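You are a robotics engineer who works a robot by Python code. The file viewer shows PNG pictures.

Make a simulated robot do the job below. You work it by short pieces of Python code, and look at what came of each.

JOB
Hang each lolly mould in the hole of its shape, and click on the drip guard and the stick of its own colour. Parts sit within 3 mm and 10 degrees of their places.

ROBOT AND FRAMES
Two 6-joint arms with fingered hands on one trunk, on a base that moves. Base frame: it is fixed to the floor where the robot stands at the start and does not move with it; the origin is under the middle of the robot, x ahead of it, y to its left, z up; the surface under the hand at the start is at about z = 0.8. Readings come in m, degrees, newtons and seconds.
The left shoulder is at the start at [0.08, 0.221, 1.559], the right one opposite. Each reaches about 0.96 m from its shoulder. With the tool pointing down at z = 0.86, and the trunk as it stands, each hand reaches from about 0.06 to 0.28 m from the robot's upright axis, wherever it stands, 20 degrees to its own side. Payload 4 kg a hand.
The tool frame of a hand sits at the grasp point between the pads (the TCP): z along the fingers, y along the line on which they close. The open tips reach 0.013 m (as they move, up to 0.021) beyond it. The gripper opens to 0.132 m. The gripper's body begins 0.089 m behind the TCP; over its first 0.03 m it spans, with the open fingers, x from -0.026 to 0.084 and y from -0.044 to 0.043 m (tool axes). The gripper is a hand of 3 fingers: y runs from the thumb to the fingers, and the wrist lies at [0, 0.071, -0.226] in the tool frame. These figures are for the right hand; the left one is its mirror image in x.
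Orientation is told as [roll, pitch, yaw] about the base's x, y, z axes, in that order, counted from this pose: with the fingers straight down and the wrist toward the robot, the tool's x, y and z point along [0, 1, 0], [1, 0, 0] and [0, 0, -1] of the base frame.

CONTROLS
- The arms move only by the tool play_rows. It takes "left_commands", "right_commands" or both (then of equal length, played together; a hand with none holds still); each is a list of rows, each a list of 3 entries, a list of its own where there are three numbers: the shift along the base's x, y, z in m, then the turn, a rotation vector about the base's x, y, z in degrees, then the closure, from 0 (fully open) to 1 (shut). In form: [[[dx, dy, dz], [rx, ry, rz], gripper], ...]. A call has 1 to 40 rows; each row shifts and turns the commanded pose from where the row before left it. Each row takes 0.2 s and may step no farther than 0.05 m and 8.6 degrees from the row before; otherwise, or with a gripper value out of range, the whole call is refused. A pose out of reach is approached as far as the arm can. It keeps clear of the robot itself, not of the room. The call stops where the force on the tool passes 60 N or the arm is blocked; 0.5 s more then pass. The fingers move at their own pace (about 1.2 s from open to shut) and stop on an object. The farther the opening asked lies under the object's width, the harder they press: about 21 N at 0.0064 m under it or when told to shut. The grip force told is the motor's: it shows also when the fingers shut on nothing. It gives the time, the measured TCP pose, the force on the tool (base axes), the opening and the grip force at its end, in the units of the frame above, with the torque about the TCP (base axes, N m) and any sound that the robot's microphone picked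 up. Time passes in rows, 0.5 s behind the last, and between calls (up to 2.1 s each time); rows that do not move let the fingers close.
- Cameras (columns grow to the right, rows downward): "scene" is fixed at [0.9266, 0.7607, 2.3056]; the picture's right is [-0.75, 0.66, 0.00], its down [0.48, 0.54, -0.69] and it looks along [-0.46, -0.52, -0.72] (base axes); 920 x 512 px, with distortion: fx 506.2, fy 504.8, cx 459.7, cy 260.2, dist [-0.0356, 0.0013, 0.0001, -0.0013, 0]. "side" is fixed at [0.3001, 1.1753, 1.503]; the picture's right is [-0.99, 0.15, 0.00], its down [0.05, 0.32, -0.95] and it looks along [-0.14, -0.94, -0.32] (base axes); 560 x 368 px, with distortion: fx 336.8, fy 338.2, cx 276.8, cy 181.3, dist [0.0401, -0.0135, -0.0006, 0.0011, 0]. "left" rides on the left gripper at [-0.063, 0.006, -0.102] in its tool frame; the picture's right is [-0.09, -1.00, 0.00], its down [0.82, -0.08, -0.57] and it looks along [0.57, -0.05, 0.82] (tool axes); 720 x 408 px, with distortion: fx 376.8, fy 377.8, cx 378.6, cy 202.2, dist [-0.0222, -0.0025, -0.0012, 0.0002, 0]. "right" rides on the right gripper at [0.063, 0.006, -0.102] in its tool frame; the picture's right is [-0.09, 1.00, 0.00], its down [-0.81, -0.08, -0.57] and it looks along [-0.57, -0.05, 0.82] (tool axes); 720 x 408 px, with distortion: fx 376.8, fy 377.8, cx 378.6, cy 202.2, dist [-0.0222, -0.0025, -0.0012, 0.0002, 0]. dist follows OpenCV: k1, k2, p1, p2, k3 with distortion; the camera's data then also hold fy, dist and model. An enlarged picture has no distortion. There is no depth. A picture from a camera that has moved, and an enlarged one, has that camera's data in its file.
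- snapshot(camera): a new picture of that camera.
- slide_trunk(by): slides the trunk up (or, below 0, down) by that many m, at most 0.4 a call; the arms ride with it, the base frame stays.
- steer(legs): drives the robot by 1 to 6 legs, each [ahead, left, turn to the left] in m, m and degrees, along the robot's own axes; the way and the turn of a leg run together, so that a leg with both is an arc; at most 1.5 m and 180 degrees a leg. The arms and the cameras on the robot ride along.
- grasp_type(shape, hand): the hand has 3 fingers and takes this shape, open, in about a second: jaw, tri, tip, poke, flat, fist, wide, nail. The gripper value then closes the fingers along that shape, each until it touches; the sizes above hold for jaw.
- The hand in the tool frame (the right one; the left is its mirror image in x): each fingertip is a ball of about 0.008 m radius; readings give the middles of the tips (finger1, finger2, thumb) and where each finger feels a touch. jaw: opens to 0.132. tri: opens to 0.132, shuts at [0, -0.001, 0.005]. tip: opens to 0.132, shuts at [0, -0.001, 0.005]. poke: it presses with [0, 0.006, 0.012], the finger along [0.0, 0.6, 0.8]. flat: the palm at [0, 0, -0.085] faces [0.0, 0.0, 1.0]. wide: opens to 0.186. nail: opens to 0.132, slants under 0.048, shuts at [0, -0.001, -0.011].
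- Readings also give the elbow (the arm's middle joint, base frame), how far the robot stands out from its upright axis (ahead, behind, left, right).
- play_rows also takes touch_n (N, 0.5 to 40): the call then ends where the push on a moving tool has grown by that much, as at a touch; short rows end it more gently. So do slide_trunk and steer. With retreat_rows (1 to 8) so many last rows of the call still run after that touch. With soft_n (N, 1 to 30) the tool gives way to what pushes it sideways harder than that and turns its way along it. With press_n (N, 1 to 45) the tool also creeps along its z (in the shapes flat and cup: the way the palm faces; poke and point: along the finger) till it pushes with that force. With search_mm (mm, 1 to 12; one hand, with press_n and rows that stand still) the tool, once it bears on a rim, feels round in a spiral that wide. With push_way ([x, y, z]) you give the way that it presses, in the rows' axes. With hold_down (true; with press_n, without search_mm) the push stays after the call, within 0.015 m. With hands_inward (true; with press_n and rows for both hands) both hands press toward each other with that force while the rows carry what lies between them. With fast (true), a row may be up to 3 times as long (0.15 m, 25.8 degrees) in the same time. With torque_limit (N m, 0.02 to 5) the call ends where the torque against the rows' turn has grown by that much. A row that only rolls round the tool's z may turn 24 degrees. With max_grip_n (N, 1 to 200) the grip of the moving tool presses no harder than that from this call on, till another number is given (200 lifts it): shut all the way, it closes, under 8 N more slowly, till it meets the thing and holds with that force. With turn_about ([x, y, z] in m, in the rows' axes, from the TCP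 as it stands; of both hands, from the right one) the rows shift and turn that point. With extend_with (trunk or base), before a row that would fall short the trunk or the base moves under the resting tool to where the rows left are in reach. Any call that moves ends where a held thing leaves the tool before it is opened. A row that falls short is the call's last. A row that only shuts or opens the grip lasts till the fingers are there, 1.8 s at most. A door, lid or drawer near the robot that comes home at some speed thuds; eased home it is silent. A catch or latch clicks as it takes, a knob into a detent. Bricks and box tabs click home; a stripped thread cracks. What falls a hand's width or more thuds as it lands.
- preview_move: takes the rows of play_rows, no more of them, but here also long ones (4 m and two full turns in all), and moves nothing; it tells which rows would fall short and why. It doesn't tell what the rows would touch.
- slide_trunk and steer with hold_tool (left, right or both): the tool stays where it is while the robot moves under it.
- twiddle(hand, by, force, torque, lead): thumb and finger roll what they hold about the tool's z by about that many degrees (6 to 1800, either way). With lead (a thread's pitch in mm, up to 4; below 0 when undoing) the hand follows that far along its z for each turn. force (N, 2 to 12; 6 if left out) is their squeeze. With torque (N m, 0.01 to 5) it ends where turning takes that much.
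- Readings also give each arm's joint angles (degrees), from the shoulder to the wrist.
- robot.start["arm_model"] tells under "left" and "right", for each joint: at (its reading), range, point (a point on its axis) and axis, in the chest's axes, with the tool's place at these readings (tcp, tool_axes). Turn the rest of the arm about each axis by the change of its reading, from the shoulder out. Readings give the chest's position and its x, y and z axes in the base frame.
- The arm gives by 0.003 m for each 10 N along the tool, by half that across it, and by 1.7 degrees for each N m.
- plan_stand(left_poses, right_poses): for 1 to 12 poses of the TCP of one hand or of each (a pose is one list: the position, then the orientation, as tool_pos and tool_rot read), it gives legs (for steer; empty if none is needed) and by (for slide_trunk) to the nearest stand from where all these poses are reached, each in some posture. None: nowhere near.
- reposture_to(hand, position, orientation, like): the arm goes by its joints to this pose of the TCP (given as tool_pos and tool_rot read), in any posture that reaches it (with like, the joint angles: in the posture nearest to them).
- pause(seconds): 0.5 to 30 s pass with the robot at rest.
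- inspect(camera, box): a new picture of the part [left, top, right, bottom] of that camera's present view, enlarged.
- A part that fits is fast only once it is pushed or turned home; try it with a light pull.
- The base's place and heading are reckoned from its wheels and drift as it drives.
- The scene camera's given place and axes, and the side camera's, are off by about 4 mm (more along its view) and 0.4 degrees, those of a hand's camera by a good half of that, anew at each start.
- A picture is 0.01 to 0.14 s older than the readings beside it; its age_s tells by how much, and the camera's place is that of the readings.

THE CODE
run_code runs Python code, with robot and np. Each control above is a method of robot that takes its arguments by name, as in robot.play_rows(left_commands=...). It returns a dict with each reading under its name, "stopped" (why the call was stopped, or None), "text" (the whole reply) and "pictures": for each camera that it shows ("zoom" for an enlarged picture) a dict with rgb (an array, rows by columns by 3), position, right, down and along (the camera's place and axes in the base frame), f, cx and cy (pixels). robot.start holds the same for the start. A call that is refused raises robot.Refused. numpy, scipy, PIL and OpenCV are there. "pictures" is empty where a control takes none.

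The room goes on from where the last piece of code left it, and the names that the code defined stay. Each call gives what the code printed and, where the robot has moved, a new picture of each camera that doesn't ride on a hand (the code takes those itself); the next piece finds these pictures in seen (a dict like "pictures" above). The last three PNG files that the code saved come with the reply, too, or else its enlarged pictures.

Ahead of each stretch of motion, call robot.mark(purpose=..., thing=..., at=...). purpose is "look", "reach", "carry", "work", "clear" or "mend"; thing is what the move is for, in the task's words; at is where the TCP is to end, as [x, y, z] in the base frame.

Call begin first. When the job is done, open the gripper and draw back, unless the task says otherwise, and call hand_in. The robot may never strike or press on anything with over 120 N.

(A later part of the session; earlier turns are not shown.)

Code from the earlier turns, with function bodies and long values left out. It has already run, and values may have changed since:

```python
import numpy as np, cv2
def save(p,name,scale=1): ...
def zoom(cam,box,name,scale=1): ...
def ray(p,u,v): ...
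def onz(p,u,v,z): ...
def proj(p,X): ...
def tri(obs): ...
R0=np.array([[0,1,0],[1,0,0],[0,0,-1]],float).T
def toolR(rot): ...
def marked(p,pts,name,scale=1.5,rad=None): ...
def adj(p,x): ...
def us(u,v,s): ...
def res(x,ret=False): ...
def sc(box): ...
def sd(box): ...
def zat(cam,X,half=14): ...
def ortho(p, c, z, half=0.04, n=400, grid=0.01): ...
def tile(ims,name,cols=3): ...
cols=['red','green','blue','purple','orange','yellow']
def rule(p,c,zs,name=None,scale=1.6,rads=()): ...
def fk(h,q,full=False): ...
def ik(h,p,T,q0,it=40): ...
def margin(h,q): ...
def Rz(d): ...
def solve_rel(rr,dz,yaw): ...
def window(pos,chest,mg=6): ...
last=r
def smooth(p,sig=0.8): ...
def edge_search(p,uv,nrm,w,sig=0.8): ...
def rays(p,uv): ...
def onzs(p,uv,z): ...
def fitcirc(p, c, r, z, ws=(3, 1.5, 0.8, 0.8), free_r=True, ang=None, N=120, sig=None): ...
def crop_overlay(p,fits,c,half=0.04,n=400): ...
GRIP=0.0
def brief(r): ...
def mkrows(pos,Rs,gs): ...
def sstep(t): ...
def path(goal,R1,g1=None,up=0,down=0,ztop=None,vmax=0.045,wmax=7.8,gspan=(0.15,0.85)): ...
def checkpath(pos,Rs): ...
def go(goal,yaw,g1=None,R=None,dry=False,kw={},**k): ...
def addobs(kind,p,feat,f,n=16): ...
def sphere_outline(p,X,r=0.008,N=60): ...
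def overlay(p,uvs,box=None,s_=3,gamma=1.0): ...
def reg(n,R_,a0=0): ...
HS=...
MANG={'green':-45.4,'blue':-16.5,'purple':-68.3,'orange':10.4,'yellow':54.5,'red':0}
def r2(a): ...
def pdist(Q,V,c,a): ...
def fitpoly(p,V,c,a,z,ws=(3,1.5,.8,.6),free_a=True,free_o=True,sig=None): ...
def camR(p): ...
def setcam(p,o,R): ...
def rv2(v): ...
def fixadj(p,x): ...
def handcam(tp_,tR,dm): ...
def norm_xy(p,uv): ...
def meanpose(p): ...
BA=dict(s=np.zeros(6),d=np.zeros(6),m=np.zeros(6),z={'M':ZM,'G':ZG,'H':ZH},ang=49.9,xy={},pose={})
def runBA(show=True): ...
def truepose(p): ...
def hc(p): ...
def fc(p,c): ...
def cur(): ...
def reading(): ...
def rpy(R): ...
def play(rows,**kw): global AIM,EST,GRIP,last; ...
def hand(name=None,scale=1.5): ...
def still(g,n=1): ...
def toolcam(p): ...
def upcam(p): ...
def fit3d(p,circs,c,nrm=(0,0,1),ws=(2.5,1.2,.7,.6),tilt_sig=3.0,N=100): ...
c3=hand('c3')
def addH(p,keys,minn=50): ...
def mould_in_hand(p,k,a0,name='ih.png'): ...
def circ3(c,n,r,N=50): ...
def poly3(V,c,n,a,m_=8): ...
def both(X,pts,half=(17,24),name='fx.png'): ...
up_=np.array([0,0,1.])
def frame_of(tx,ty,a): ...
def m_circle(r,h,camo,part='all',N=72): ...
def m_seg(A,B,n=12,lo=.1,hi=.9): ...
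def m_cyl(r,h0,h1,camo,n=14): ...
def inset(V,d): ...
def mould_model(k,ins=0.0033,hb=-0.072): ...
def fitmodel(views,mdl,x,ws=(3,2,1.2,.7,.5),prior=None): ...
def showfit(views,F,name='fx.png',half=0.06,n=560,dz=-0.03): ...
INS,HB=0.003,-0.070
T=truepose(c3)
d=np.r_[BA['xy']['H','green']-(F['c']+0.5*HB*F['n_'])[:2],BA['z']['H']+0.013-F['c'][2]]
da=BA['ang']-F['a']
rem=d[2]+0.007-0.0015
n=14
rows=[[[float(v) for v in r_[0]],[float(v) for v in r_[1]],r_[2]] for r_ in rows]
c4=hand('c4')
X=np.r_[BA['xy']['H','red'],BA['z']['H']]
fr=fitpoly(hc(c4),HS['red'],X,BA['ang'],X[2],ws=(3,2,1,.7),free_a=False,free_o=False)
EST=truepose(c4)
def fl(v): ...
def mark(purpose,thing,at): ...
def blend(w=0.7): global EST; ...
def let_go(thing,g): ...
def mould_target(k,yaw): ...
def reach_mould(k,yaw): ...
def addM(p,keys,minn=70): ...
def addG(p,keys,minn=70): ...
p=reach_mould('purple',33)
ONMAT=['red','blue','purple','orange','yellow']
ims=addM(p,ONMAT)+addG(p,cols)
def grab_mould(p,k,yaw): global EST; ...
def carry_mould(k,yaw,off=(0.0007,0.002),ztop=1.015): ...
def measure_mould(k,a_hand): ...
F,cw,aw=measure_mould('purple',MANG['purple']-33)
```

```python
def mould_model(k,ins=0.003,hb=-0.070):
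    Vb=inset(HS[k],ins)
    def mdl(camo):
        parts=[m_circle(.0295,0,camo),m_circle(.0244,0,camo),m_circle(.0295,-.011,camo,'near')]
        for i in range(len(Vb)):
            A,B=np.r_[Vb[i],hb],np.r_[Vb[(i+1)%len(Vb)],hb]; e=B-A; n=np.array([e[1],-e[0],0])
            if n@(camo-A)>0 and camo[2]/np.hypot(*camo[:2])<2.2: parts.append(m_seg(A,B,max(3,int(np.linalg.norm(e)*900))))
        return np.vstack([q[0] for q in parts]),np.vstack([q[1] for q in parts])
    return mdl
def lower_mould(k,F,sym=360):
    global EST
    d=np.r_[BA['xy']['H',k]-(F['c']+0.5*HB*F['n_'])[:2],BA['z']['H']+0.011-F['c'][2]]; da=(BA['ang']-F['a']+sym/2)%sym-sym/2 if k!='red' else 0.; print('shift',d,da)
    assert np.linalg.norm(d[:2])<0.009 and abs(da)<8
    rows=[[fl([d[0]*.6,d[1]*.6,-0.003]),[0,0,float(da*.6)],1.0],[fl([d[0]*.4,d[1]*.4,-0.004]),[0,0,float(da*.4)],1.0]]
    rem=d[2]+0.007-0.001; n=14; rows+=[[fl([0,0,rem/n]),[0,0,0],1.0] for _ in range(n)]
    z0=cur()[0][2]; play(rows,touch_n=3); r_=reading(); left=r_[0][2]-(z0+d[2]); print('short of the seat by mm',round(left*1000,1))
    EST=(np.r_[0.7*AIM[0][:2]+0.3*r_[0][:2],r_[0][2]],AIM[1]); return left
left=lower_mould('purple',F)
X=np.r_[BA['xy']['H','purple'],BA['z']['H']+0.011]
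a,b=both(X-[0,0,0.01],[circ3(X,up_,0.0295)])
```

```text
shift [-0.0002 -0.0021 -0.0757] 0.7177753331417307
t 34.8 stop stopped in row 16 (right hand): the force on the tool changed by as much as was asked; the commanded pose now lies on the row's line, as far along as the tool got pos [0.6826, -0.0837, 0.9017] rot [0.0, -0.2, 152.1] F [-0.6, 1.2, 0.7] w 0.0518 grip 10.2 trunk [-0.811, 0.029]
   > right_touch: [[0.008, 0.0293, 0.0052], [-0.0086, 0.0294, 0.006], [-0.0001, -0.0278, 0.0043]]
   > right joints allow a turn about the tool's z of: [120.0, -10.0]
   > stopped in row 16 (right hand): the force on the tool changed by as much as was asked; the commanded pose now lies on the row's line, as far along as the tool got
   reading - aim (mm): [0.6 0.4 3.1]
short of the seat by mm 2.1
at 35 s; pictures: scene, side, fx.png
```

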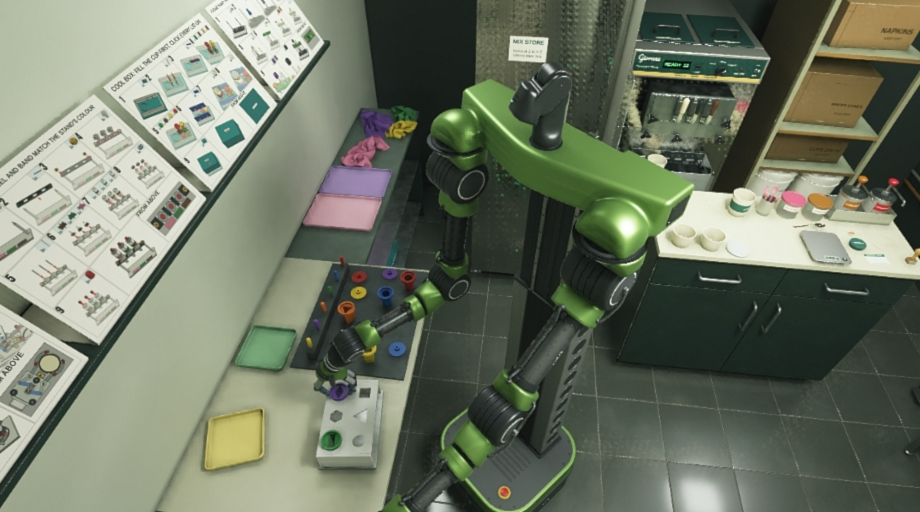

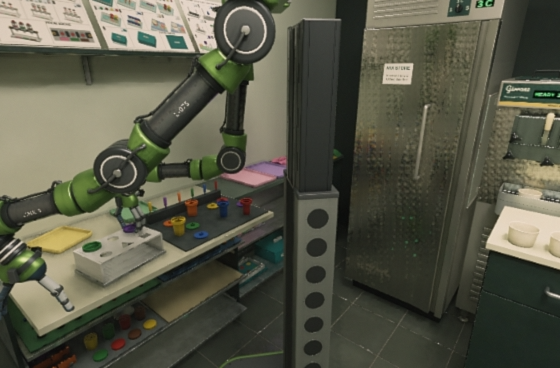

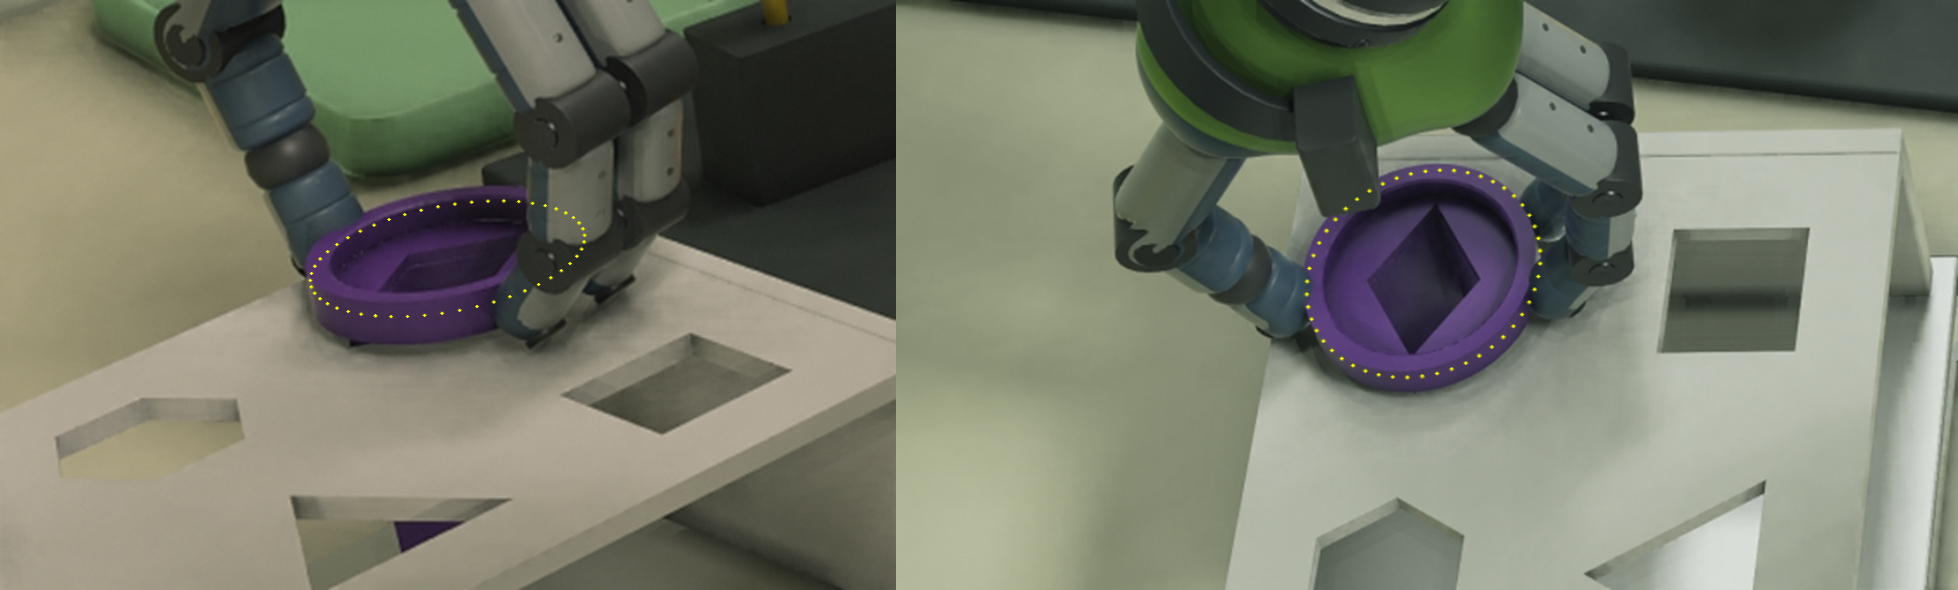

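```python
def mould_target(k,yaw): return np.r_[BA['xy']['M',k],BA['z']['M']+0.0015]-toolR([0,0,yaw])@[0,0.0006,0]
def locate(p,Ms=(),Gs=()):
    ims=addM(p,Ms)+addG(p,Gs); runBA(False); print('true - est (mm)',np.round((truepose(p)[0]-cur()[0])*1000,1)); return ims
let_go("purple lolly mould",0.43); ONMAT.remove('purple')
p=reach_mould('blue',70); locate(p,['blue'],['yellow'])
grab_mould(p,'blue',70)
carry_mould('blue',70+49.8-MANG['blue'],off=(0.0007,0.0))
F,cw,aw=measure_mould('blue',MANG['blue']-70)
```

```text
t 36.0 stop None pos [0.6823, -0.0837, 0.902] rot [0.0, -0.1, 152.1] F [-0.4, -0.4, 0.0] w 0.0735 grip 0.1 trunk [-0.811, 0.029]
   > right_mean force: [0.17, 0.14, -0.13]
   > right joints allow a turn about the tool's z of: [120.0, -10.0]
   reading - aim (mm): [0.1 0.3 0.3]
14 rows; joint margin, min elbow, end q (np.float64(20.1), np.float64(88.5), array([  67.,  -16.,    0.,  105.,  -30.,  -61., -130.]))
t 39.3 stop None pos [0.3296, -0.3395, 0.92] rot [-0.1, 0.0, 69.8] F [0.1, -0.2, 1.3] w 0.0735 grip 0.0 trunk [-0.811, 0.029]
   > right joints allow a turn about the tool's z of: [80.0, -30.0]
   reading - aim (mm): [ 0.2 -2.8 -0.8]
M blue [ 0.3 -0.9  0. ] 118 0.08
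G yellow [ 0.4 -1.3  0. ] 87 0.15
true - est (mm) [-0.3 -1.5 -0. ]
3 rows; joint margin, min elbow, end q (np.float64(39.5), np.float64(97.3), array([  67.,  -15.,    0.,   97.,  -32.,  -55., -126.]))
t 42.0 stop None pos [0.3298, -0.3355, 0.8823] rot [0.0, 0.1, 69.8] F [0.6, -0.2, 0.2] w 0.0516 grip 9.6 trunk [-0.811, 0.029]
   > right_mean force: [0.04, 0.06, -0.04]
   > right_touch: [[0.0101, 0.0279, 0.0051], [-0.0096, 0.0285, 0.0052], [-0.0013, -0.0271, 0.0043]]
   > right joints allow a turn about the tool's z of: [100.0, -30.0]
   reading - aim (mm): [0.3 1.3 1.5]
(np.float64(26.6), np.float64(89.5), array([  -5.,    8.,    0.,   89.,  -31.,  -71., -128.]))
t 46.2 stop None pos [0.7321, -0.0241, 0.9746] rot [0.1, -0.1, 136.4] F [0.3, 0.6, 1.0] w 0.051 grip 10.2 trunk [-0.811, 0.029]
   > right_touch: [[0.0094, 0.0274, 0.0049], [-0.0109, 0.0288, 0.005], [-0.001, -0.0281, 0.0037]]
   > right joints allow a turn about the tool's z of: [80.0, -30.0]
   reading - aim (mm): [ 0.6  0.6 -0.4]
in hand: rim centre [ 0.8 -2.2 -3. ] tilt [0.54 0.8 ] 144 0.13 shape angle -83.34 (expected -86.64 ) [-0.1 -0.3  0. ] 96
fixed: [ 0.7319 -0.0225  0.9717] tilt [0.62 0.97] angle 52.69 [158, 146] | hand: [ 0.7326 -0.0224  0.9719] 53.09 | hole [ 0.731  -0.0242]
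at 46 s; pictures: scene, side, hp.png, fx.png
```

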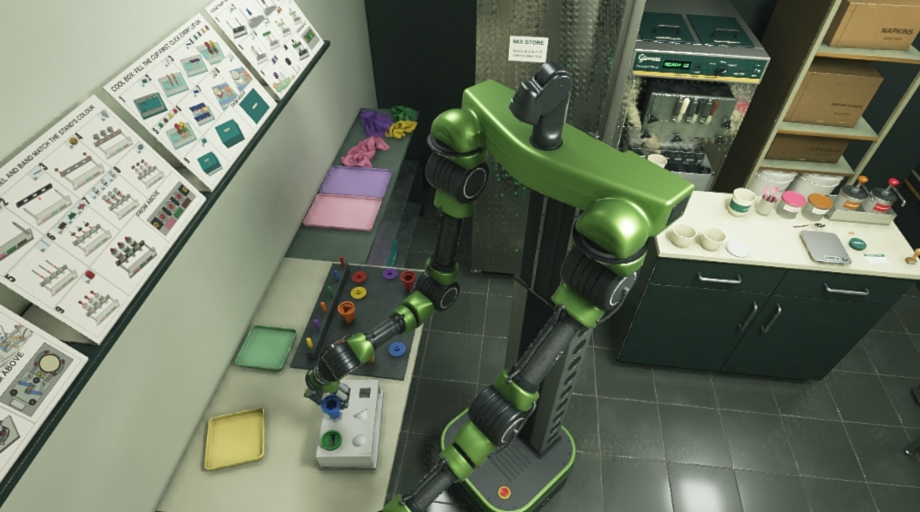

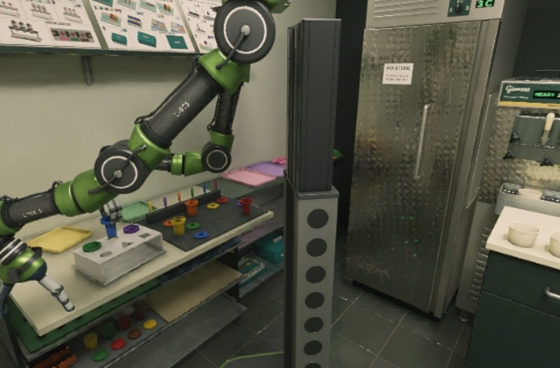

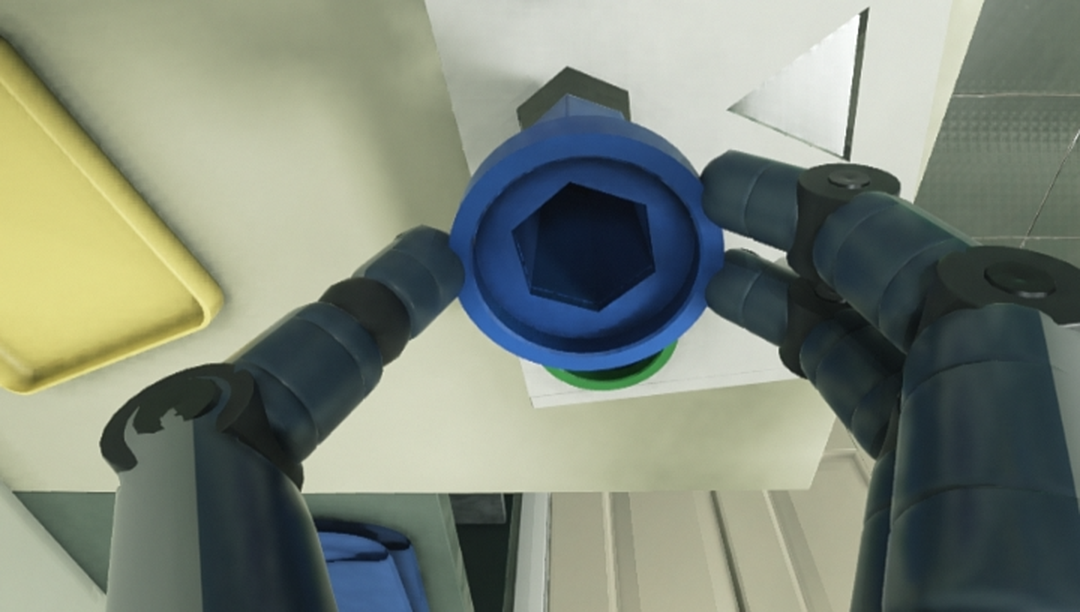

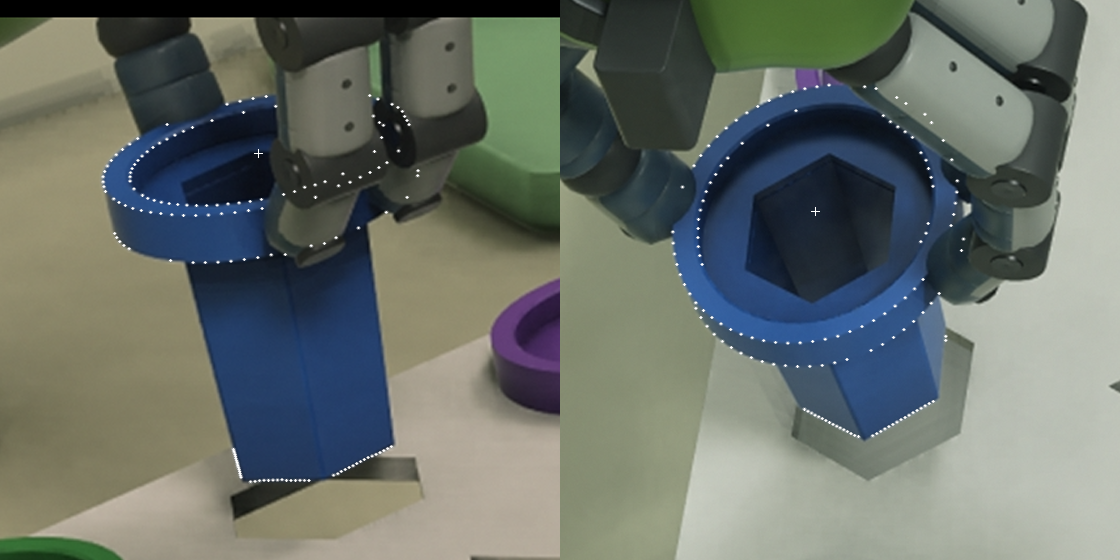

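```python
left=lower_mould('blue',F); assert left<0.004
let_go("blue lolly mould",0.43); ONMAT.remove('blue')
p=reach_mould('orange',63); locate(p,['orange'],[])
grab_mould(p,'orange',63)
carry_mould('orange',63+49.8-MANG['orange'],off=(0.0007,0.0),ztop=1.02)
F,cw,aw=measure_mould('orange',MANG['orange']-63)
```

```text
shift [-0.0005 -0.0012 -0.0725] -2.86326968558069
t 50.2 stop stopped in row 16 (right hand): the force on the tool changed by as much as was asked; the commanded pose now lies on the row's line, as far along as the tool got pos [0.7318, -0.0256, 0.9038] rot [0.2, -0.3, 133.7] F [-1.1, -1.3, 0.3] w 0.051 grip 9.7 trunk [-0.811, 0.029]
   > right_touch: [[0.0087, 0.0274, 0.0047], [-0.0103, 0.0281, 0.005], [-0.0001, -0.0277, 0.0039]]
   > right joints allow a turn about the tool's z of: [310.0, -40.0]
   > stopped in row 16 (right hand): the force on the tool changed by as much as was asked; the commanded pose now lies on the row's line, as far along as the tool got
   reading - aim (mm): [0.6 0.1 2.4]
short of the seat by mm 1.4
t 51.4 stop None pos [0.7323, -0.0235, 0.9035] rot [0.1, -0.3, 133.7] F [0.9, -0.2, 0.1] w 0.0737 grip 0.0 trunk [-0.811, 0.029]
   > right_mean force: [-0.14, -0.63, -0.13]
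   > right joints allow a turn about the tool's z of: [310.0, -40.0]
   reading - aim (mm): [ 0.9  2.2 -0.3]
13 rows; joint margin, min elbow, end q (np.float64(36.0), np.float64(76.7), array([  48.,    2.,    0.,   88.,  -38.,  -76., -106.]))
t 54.6 stop None pos [0.4792, -0.3684, 0.9215] rot [0.1, 0.2, 63.2] F [0.7, 0.0, -0.5] w 0.0739 grip 0.1 trunk [-0.811, 0.029]
   > right joints allow a turn about the tool's z of: [70.0, -50.0]
   reading - aim (mm): [0.5 0.8 0.7]
M orange [0.1 0.6 0. ] 118 0.1
true - est (mm) [-0.1 -0.6  0.5]
3 rows; joint margin, min elbow, end q (np.float64(40.1), np.float64(79.8), array([  48.,    3.,    0.,   80.,  -39.,  -71., -102.]))
t 57.4 stop None pos [0.4792, -0.3667, 0.8808] rot [0.0, -0.2, 62.6] F [0.3, -0.2, 0.3] w 0.0519 grip 10.1 trunk [-0.811, 0.029]
   > right_mean force: [0.05, -0.03, -0.15]
   > right_touch: [[0.0089, 0.0283, 0.0042], [-0.0113, 0.0294, 0.0048], [-0.0015, -0.0273, 0.0036]]
   > right joints allow a turn about the tool's z of: [90.0, -50.0]
   reading - aim (mm): [0.5 2.4 0. ]
(np.float64(14.3), np.float64(81.0), array([-15.,   6.,   0.,  92., -40., -98., -93.]))
t 61.2 stop None pos [0.6707, 0.0273, 0.9746] rot [0.0, -0.1, 102.4] F [-1.0, 0.0, 0.3] w 0.0517 grip 9.7 trunk [-0.811, 0.029]
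   > right_touch: [[0.0089, 0.028, 0.005], [-0.0116, 0.0286, 0.0053], [-0.0013, -0.0269, 0.0044]]
   > right joints allow a turn about the tool's z of: [30.0, -70.0]
   reading - aim (mm): [-0.9  2.1 -0.4]
in hand: rim centre [ 1.  -1.2 -1.5] tilt [1.67 0.99] 152 0.15 shape angle -51.63 (expected -52.59 ) [ 0.1 -0.4  0. ] 96
fixed: [0.6712 0.0273 0.9721] tilt [0.16 0.57] angle 49.87 [136, 165] | hand: [0.6722 0.0271 0.9733] 50.76 | hole [0.6714 0.0259]
at 61 s; pictures: scene, side, hp.png, fx.png
```

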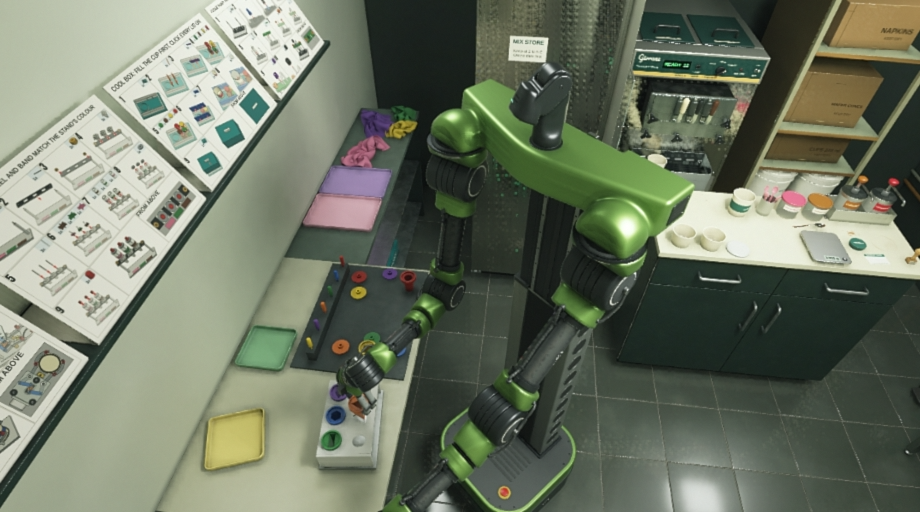

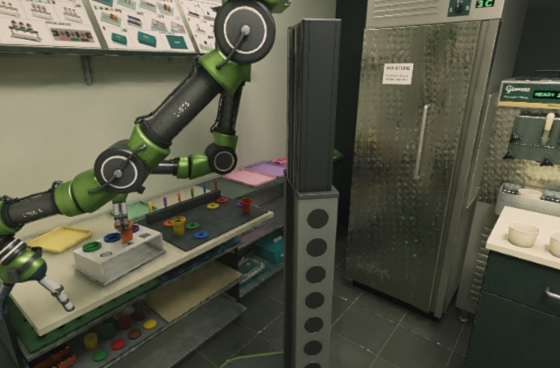

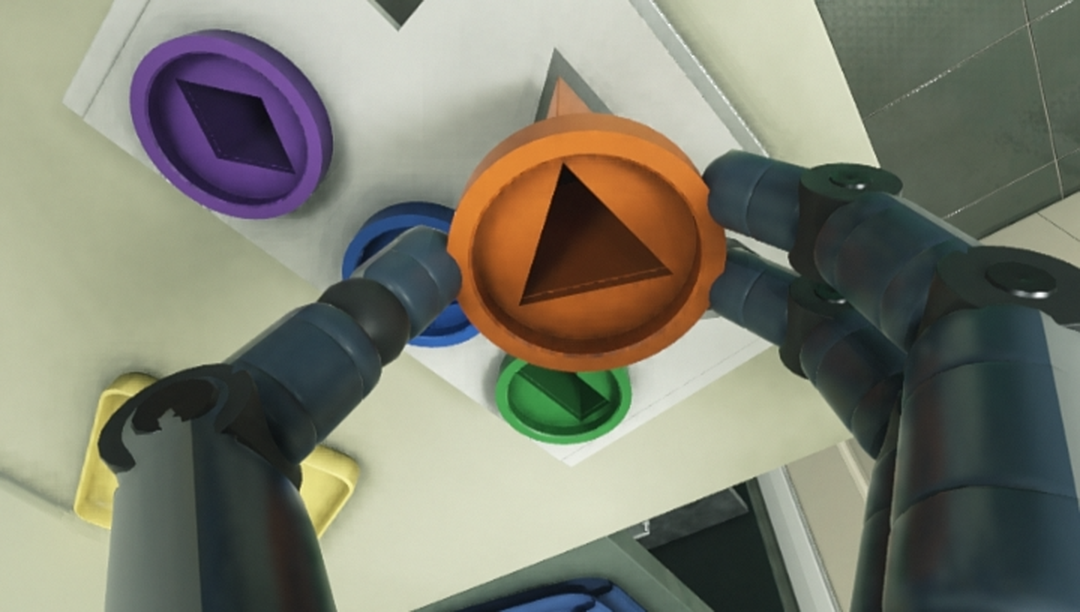

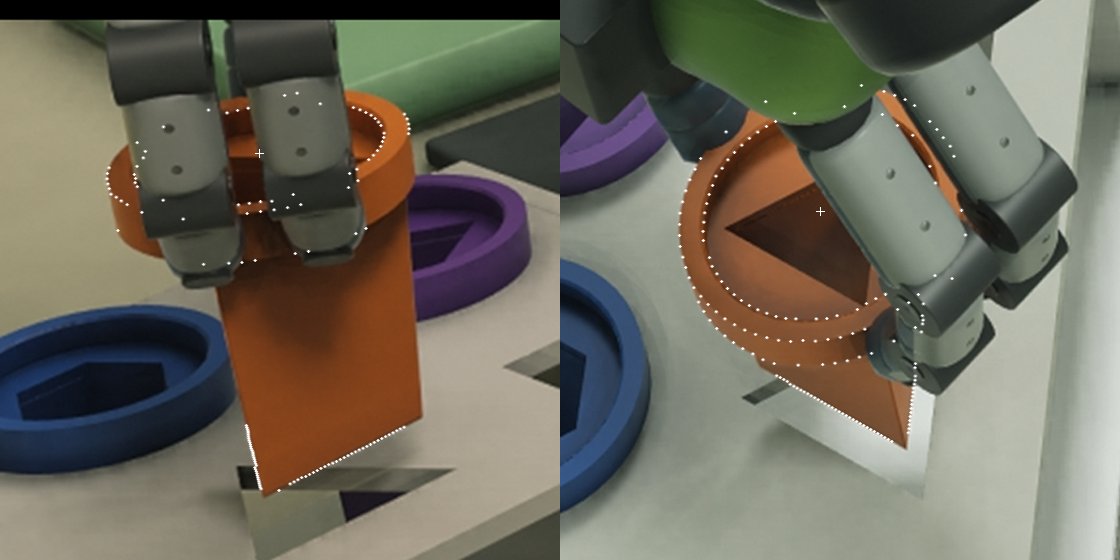

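```python
left=lower_mould('orange',F); assert left<0.004
let_go("orange lolly mould",0.43); ONMAT.remove('orange')
p=reach_mould('yellow',103); locate(p,['yellow'],['orange'])
grab_mould(p,'yellow',103)
carry_mould('yellow',103+49.8-MANG['yellow'],off=(0.0007,-0.0007),ztop=1.0)
F,cw,aw=measure_mould('yellow',MANG['yellow']-103)
```

```text
shift [ 0.0003 -0.001  -0.073 ] -0.039555044318291266
t 65.3 stop stopped in row 16 (right hand): the force on the tool changed by as much as was asked; the commanded pose now lies on the row's line, as far along as the tool got pos [0.6713, 0.0248, 0.9021] rot [0.0, -0.2, 102.4] F [-0.5, 0.2, -0.6] w 0.0517 grip 10.3 trunk [-0.811, 0.029]
   > right_touch: [[0.009, 0.0272, 0.0045], [-0.0108, 0.0288, 0.0059], [-0.0006, -0.0265, 0.004]]
   > right joints allow a turn about the tool's z of: [50.0, -70.0]
   > stopped in row 16 (right hand): the force on the tool changed by as much as was asked; the commanded pose now lies on the row's line, as far along as the tool got
   reading - aim (mm): [-0.3 -0.1  1.3]
short of the seat by mm 0.3
t 66.4 stop None pos [0.6715, 0.0243, 0.9025] rot [0.0, -0.1, 102.4] F [-0.6, -0.2, 0.5] w 0.0731 grip 0.0 trunk [-0.811, 0.029]
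   > right_mean force: [0.1, 0.12, -0.15]
   > right joints allow a turn about the tool's z of: [50.0, -70.0]
   reading - aim (mm): [-0.  -0.5  0.4]
9 rows; joint margin, min elbow, end q (np.float64(22.7), np.float64(79.8), array([  20.,  -17.,    0.,  106.,  -35.,  -69., -116.]))
t 68.9 stop None pos [0.5172, -0.1782, 0.9231] rot [-0.2, 0.0, 102.9] F [-0.1, -0.9, -0.2] w 0.0739 grip 0.1 trunk [-0.811, 0.029]
   > right joints allow a turn about the tool's z of: [70.0, -40.0]
   reading - aim (mm): [-0.4 -1.3  2.3]
M yellow [0.1 0.3 0. ] 111 0.15
G orange [-0.1  0.3  0. ] 99 0.09
true - est (mm) [-0.1 -0.2  0.8]
3 rows; joint margin, min elbow, end q (np.float64(43.4), np.float64(98.3), array([  20.,  -15.,    0.,   98.,  -37.,  -64., -112.]))
t 71.9 stop None pos [0.5172, -0.1782, 0.8798] rot [-0.2, -0.1, 102.9] F [-1.2, -0.5, -0.7] w 0.0519 grip 10.6 trunk [-0.811, 0.029]
   > right_mean force: [0.0, -0.13, 0.22]
   > right_touch: [[0.0089, 0.0291, 0.0046], [-0.0102, 0.0295, 0.0048], [0.0002, -0.0268, 0.0047]]
   > right joints allow a turn about the tool's z of: [90.0, -40.0]
   reading - aim (mm): [-0.3 -1.4 -1. ]
(np.float64(17.7), np.float64(99.3), array([ -8.,  -2.,   0., 102., -40., -97., -96.]))
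t 74.4 stop None pos [0.6193, -0.033, 0.9716] rot [0.0, 0.1, 98.5] F [0.0, -0.1, -1.0] w 0.0514 grip 10.8 trunk [-0.811, 0.029]
   > right_touch: [[0.0084, 0.0286, 0.0043], [-0.0096, 0.0296, 0.0049], [0.0006, -0.0269, 0.004]]
   > right joints allow a turn about the tool's z of: [30.0, -70.0]
   reading - aim (mm): [-1.2  1.3 -3.4]
in hand: rim centre [ 1.1  0.1 -1.4] tilt [0.4  1.77] 159 0.16 shape angle -48.93 (expected -48.69 ) [-0.  -0.5  0. ] 96
fixed: [ 0.6188 -0.0322  0.9717] tilt [0.28 0.05] angle 48.55 [136, 153] | hand: [ 0.6199 -0.0328  0.9726] 49.56 | hole [ 0.6211 -0.0335]
at 74 s; pictures: scene, side, hp.png, fx.png
```

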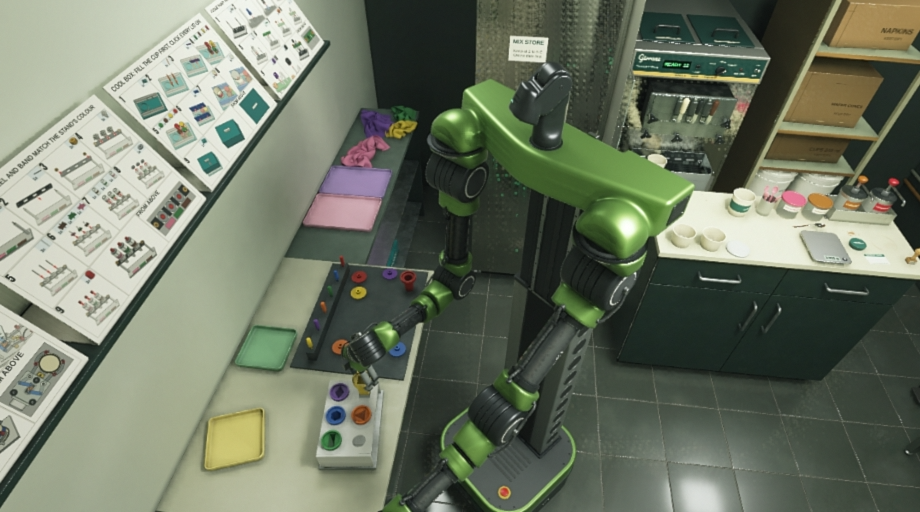

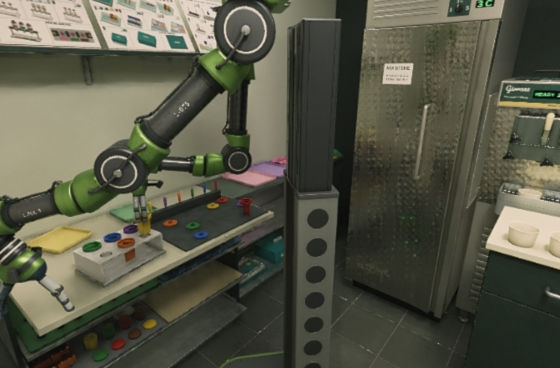

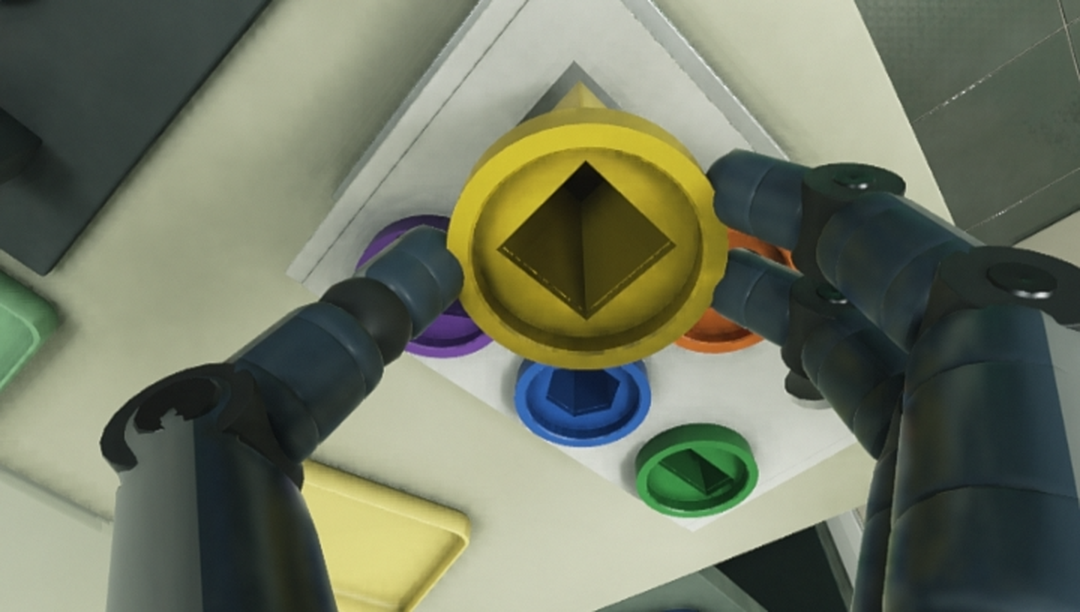

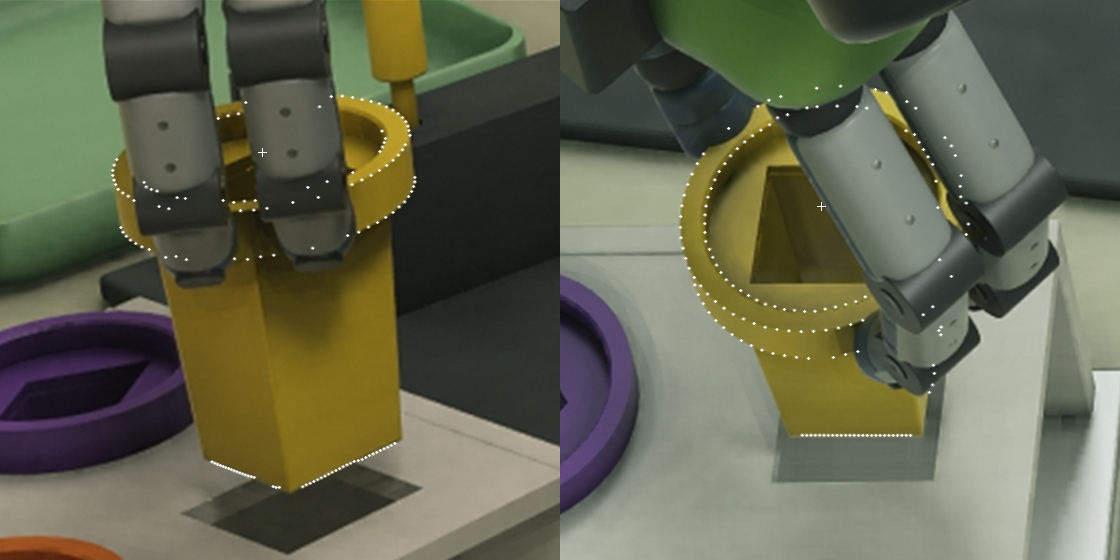

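```python
left=lower_mould('yellow',F); assert left<0.004
let_go("yellow lolly mould",0.43); ONMAT.remove('yellow')
p=reach_mould('red',35); locate(p,['red'],['purple'])
grab_mould(p,'red',35)
carry_mould('red',103,off=(0.0008,-0.0005),ztop=1.02)
F,cw,aw=measure_mould('red',0)
```

```text
shift [ 0.0025 -0.0013 -0.0726] 1.274826808165642
t 78.5 stop stopped in row 16 (right hand): the force on the tool changed by as much as was asked; the commanded pose now lies on the row's line, as far along as the tool got pos [0.6221, -0.0342, 0.9024] rot [0.3, 0.1, 99.8] F [-1.7, 1.9, 0.1] w 0.0514 grip 10.2 trunk [-0.811, 0.029]
   > right_touch: [[0.009, 0.0295, 0.005], [-0.0094, 0.0289, 0.0059], [-0.0002, -0.0273, 0.0042]]
   > right joints allow a turn about the tool's z of: [50.0, -70.0]
   > stopped in row 16 (right hand): the force on the tool changed by as much as was asked; the commanded pose now lies on the row's line, as far along as the tool got
   reading - aim (mm): [-0.6  1.   2. ]
short of the seat by mm 1.0
t 79.6 stop None pos [0.6232, -0.0352, 0.9023] rot [0.2, 0.2, 99.8] F [0.2, -0.1, -0.8] w 0.0751 grip 0.0 trunk [-0.811, 0.029]
   > right_mean force: [-0.55, 0.6, -0.21]
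   > right joints allow a turn about the tool's z of: [50.0, -70.0]
   reading - aim (mm): [ 0.7 -0.3 -0.1]
15 rows; joint margin, min elbow, end q (np.float64(20.9), np.float64(90.0), array([  84.,  -13.,    0.,  103.,  -36.,  -71., -113.]))
t 83.1 stop None pos [0.2172, -0.3442, 0.9194] rot [-0.1, 0.0, 35.0] F [-0.3, -0.1, -1.2] w 0.0751 grip 0.0 trunk [-0.811, 0.029]
   > right joints allow a turn about the tool's z of: [70.0, -40.0]
   reading - aim (mm): [-0.8  1.3 -1.4]
M red [-0.6  0.3  0. ] 116 0.17
G purple [-1.   0.5  0. ] 120 0.1
true - est (mm) [-0.6  1.  -0.4]
3 rows; joint margin, min elbow, end q (np.float64(22.9), np.float64(95.6), array([  84.,  -12.,    0.,   96.,  -38.,  -66., -109.]))
t 85.8 stop None pos [0.2188, -0.3451, 0.8813] rot [0.4, 0.2, 35.0] F [0.9, -1.0, -0.1] w 0.0516 grip 9.8 trunk [-0.811, 0.029]
   > right_mean force: [-0.01, -0.1, 0.03]
   > right_touch: [[0.0113, 0.0281, 0.0044], [-0.0093, 0.0293, 0.0067], [0.0009, -0.0261, 0.004]]
   > right joints allow a turn about the tool's z of: [80.0, -40.0]
   reading - aim (mm): [0.9 0.4 0.5]
(np.float64(4.7), np.float64(77.8), array([-20.,  17.,   0.,  78., -40., -98., -87.]))
t 90.6 stop None pos [0.7223, 0.0836, 0.9745] rot [0.2, 0.0, 102.9] F [-0.4, -0.8, -0.4] w 0.0514 grip 10.2 trunk [-0.811, 0.029]
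   > right_touch: [[0.0116, 0.0287, 0.0046], [-0.0093, 0.0277, 0.0051], [0.0016, -0.0269, 0.0042]]
   > right joints allow a turn about the tool's z of: [30.0, -80.0]
   reading - aim (mm): [ 1.  -1.1 -0.5]
in hand: rim centre [ 1.4  1.1 -1.9] tilt [1.36 1.12] 158 0.13 shape angle 1.16 (expected 0 ) [-0.  -0.5  0. ] 96
fixed: [0.7209 0.0847 0.9735] tilt [0.57 1.07] angle 103.99 [104, 129] | hand: [0.7202 0.0855 0.9729] 104.13 | hole [0.7216 0.0856]
at 91 s; pictures: scene, side, hp.png, fx.png
```

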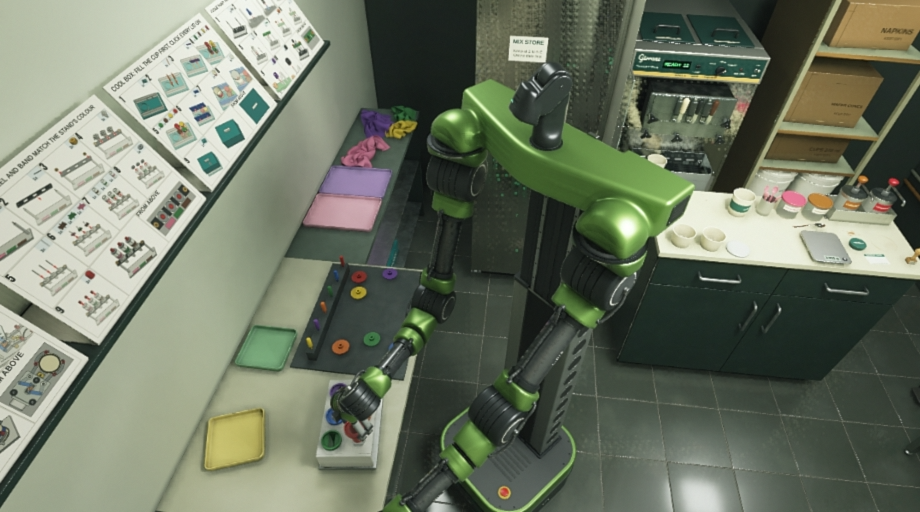

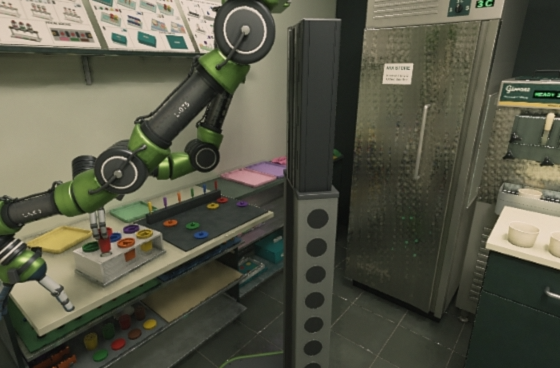

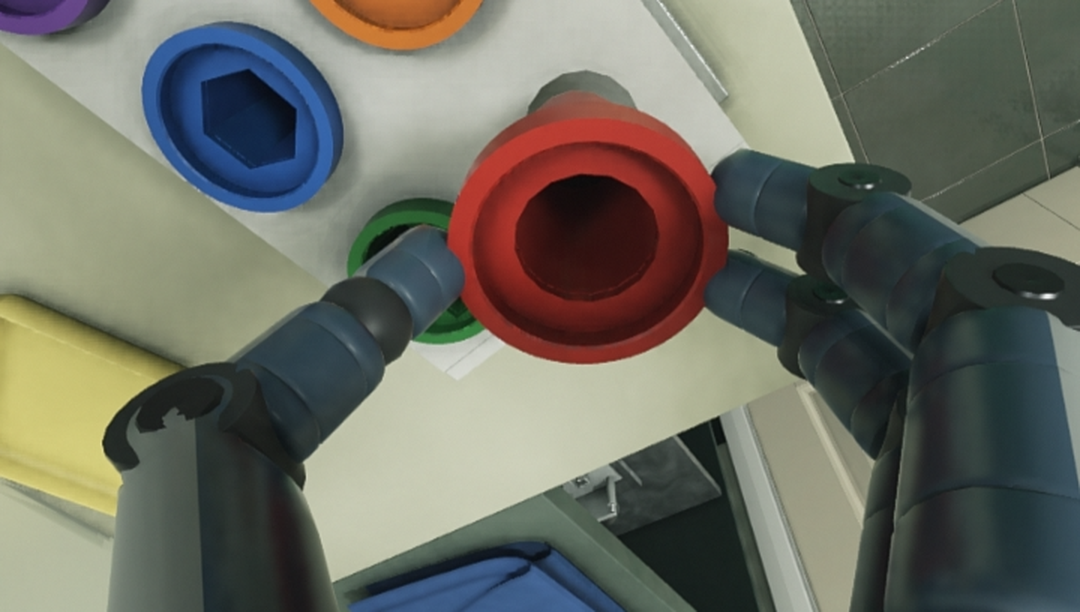

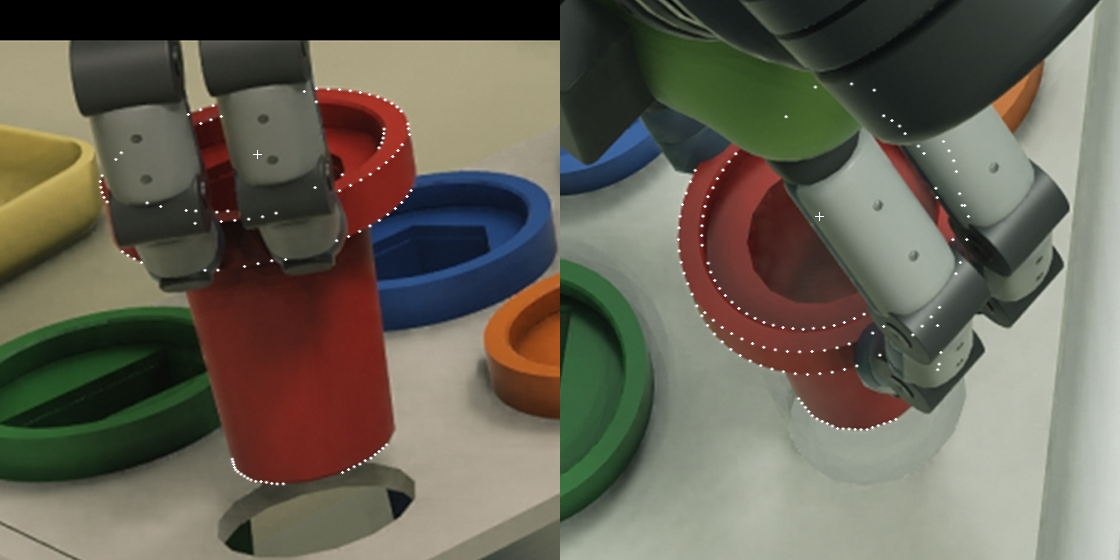

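```python
def lower_red(F):
    global EST
    d=np.r_[BA['xy']['H','red']-(F['c']+0.5*HB*F['n_'])[:2],BA['z']['H']+0.011-F['c'][2]]; print(d)
    rows=[[fl([d[0]*.6,d[1]*.6,-0.003]),[0,0,-2.5],1.0],[fl([d[0]*.4,d[1]*.4,-0.004]),[0,0,-2.5],1.0]]
    rem=d[2]+0.007-0.001; n=14; rows+=[[fl([0,0,rem/n]),[0,0,0],1.0] for _ in range(n)]
    z0=cur()[0][2]; play(rows,touch_n=3); r_=reading(); left=r_[0][2]-(z0+d[2]); print('short of the seat by mm',round(left*1000,1))
    EST=(np.r_[0.7*AIM[0][:2]+0.3*r_[0][:2],r_[0][2]],AIM[1]); return left
left=lower_red(F); assert left<0.004
let_go("red lolly mould",0.43)
RC=np.mean([BA['xy']['H',k] for k in cols],0)
def rack_clear(pos,below,top,pad=0.05):
    # least height of what hangs `below` the TCP over the rack's load, wherever the path is over the rack
    Pp=np.vstack([np.linspace(a,b,6) for a,b in zip(pos[:-1],pos[1:])]); q=(Pp[:,:2]-RC)@r2(49.8)
    over=(np.abs(q[:,0])<0.13+pad)&(np.abs(q[:,1])<0.08+pad)&(np.linalg.norm(Pp[:,:2]-pos[0][:2],axis=1)>0.012)&(np.linalg.norm(Pp[:,:2]-pos[-1][:2],axis=1)>0.012)
    return round(float((Pp[over,2]-below-top).min()),4) if over.any() else None
GO=0.785
def guard_target(k,yaw): return np.r_[BA['xy']['G',k],BA['z']['G']+0.0133]-toolR([0,0,yaw])@[0,0.0025,0]
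def reach_guard(k,yaw,up=0.02,top=0.9,ztop=0.975):
    t=guard_target(k,yaw); mark("reach",k+" drip guard",t)
    pos,Rs,gs=path(t+[0,0,0.028],toolR([0,0,yaw]),GO,up=up,ztop=ztop); ck=checkpath(pos,Rs); cl=rack_clear(pos,0.014,top); print(ck,'clear',cl); assert ck[0]>2 and cl>0.006
    play(mkrows(pos,Rs,gs)+still(GO,1)); blend(); return hand('hp')
p=reach_guard('blue',105); print(last['right_fingertips']); ims=locate(p,[],['blue','green','orange']); tile(ims,'fit.png',3)
X=np.r_[BA['xy']['G','blue'],BA['z']['G']]
a,b=both(X+[0,0,0.03],[circ3(X,up_,0.0295)],half=(20,24))
```

```text
[ 0.001   0.0015 -0.0744]
t 94.7 stop stopped in row 16 (right hand): the force on the tool changed by as much as was asked; the commanded pose now lies on the row's line, as far along as the tool got pos [0.7221, 0.0857, 0.903] rot [0.4, -0.1, 98.2] F [-0.5, 0.3, -0.1] w 0.0514 grip 10.0 trunk [-0.811, 0.029]
   > right_touch: [[0.0108, 0.0291, 0.0042], [-0.0103, 0.0285, 0.0063], [0.001, -0.0273, 0.0041]]
   > right joints allow a turn about the tool's z of: [260.0, -80.0]
   > stopped in row 16 (right hand): the force on the tool changed by as much as was asked; the commanded pose now lies on the row's line, as far along as the tool got
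   reading - aim (mm): [-0.5 -0.2  3.5]
short of the seat by mm 2.5
t 95.8 stop None pos [0.722, 0.0859, 0.9031] rot [0.4, 0.0, 98.2] F [-0.3, -0.4, -0.3] w 0.0744 grip 0.0 trunk [-0.811, 0.029]
   > right_mean force: [0.06, 0.03, 0.0]
   > right joints allow a turn about the tool's z of: [260.0, -80.0]
   reading - aim (mm): [-0.4  0.1  0.1]
(np.float64(16.7), np.float64(62.8), array([  22.,  -29.,    0.,  103.,  -39.,  -55., -109.])) clear 0.0198
t 98.7 stop None pos [0.4375, -0.1384, 0.8963] rot [-0.3, -0.1, 104.5] F [-0.2, -0.2, -1.1] w 0.0289 grip 0.0 trunk [-0.811, 0.029]
   > right hand out of reach, approached as far as the arm can: row 12 (row 12: the arm would meet the robot's body; short by 0.03 m and 0.0 degrees)
   > right joints allow a turn about the tool's z of: [80.0, 0.0]
   reading - aim (mm): [12.7  6.4 37.1]
[[0.0121, 0.0224, 0.0055], [-0.0124, 0.0209, 0.005], [0.0001, -0.0228, 0.0045]]
G blue [-0.8 -0.7  0. ] 97 0.05
G green [-0.7 -0.6  0. ] 120 0.09
G orange [-1.1 -0.4  0. ] 69 0.1
true - est (mm) [ 9.5  5.5 25.7]
at 99 s; pictures: scene, side, hp.png, fit.png, fx.png
```

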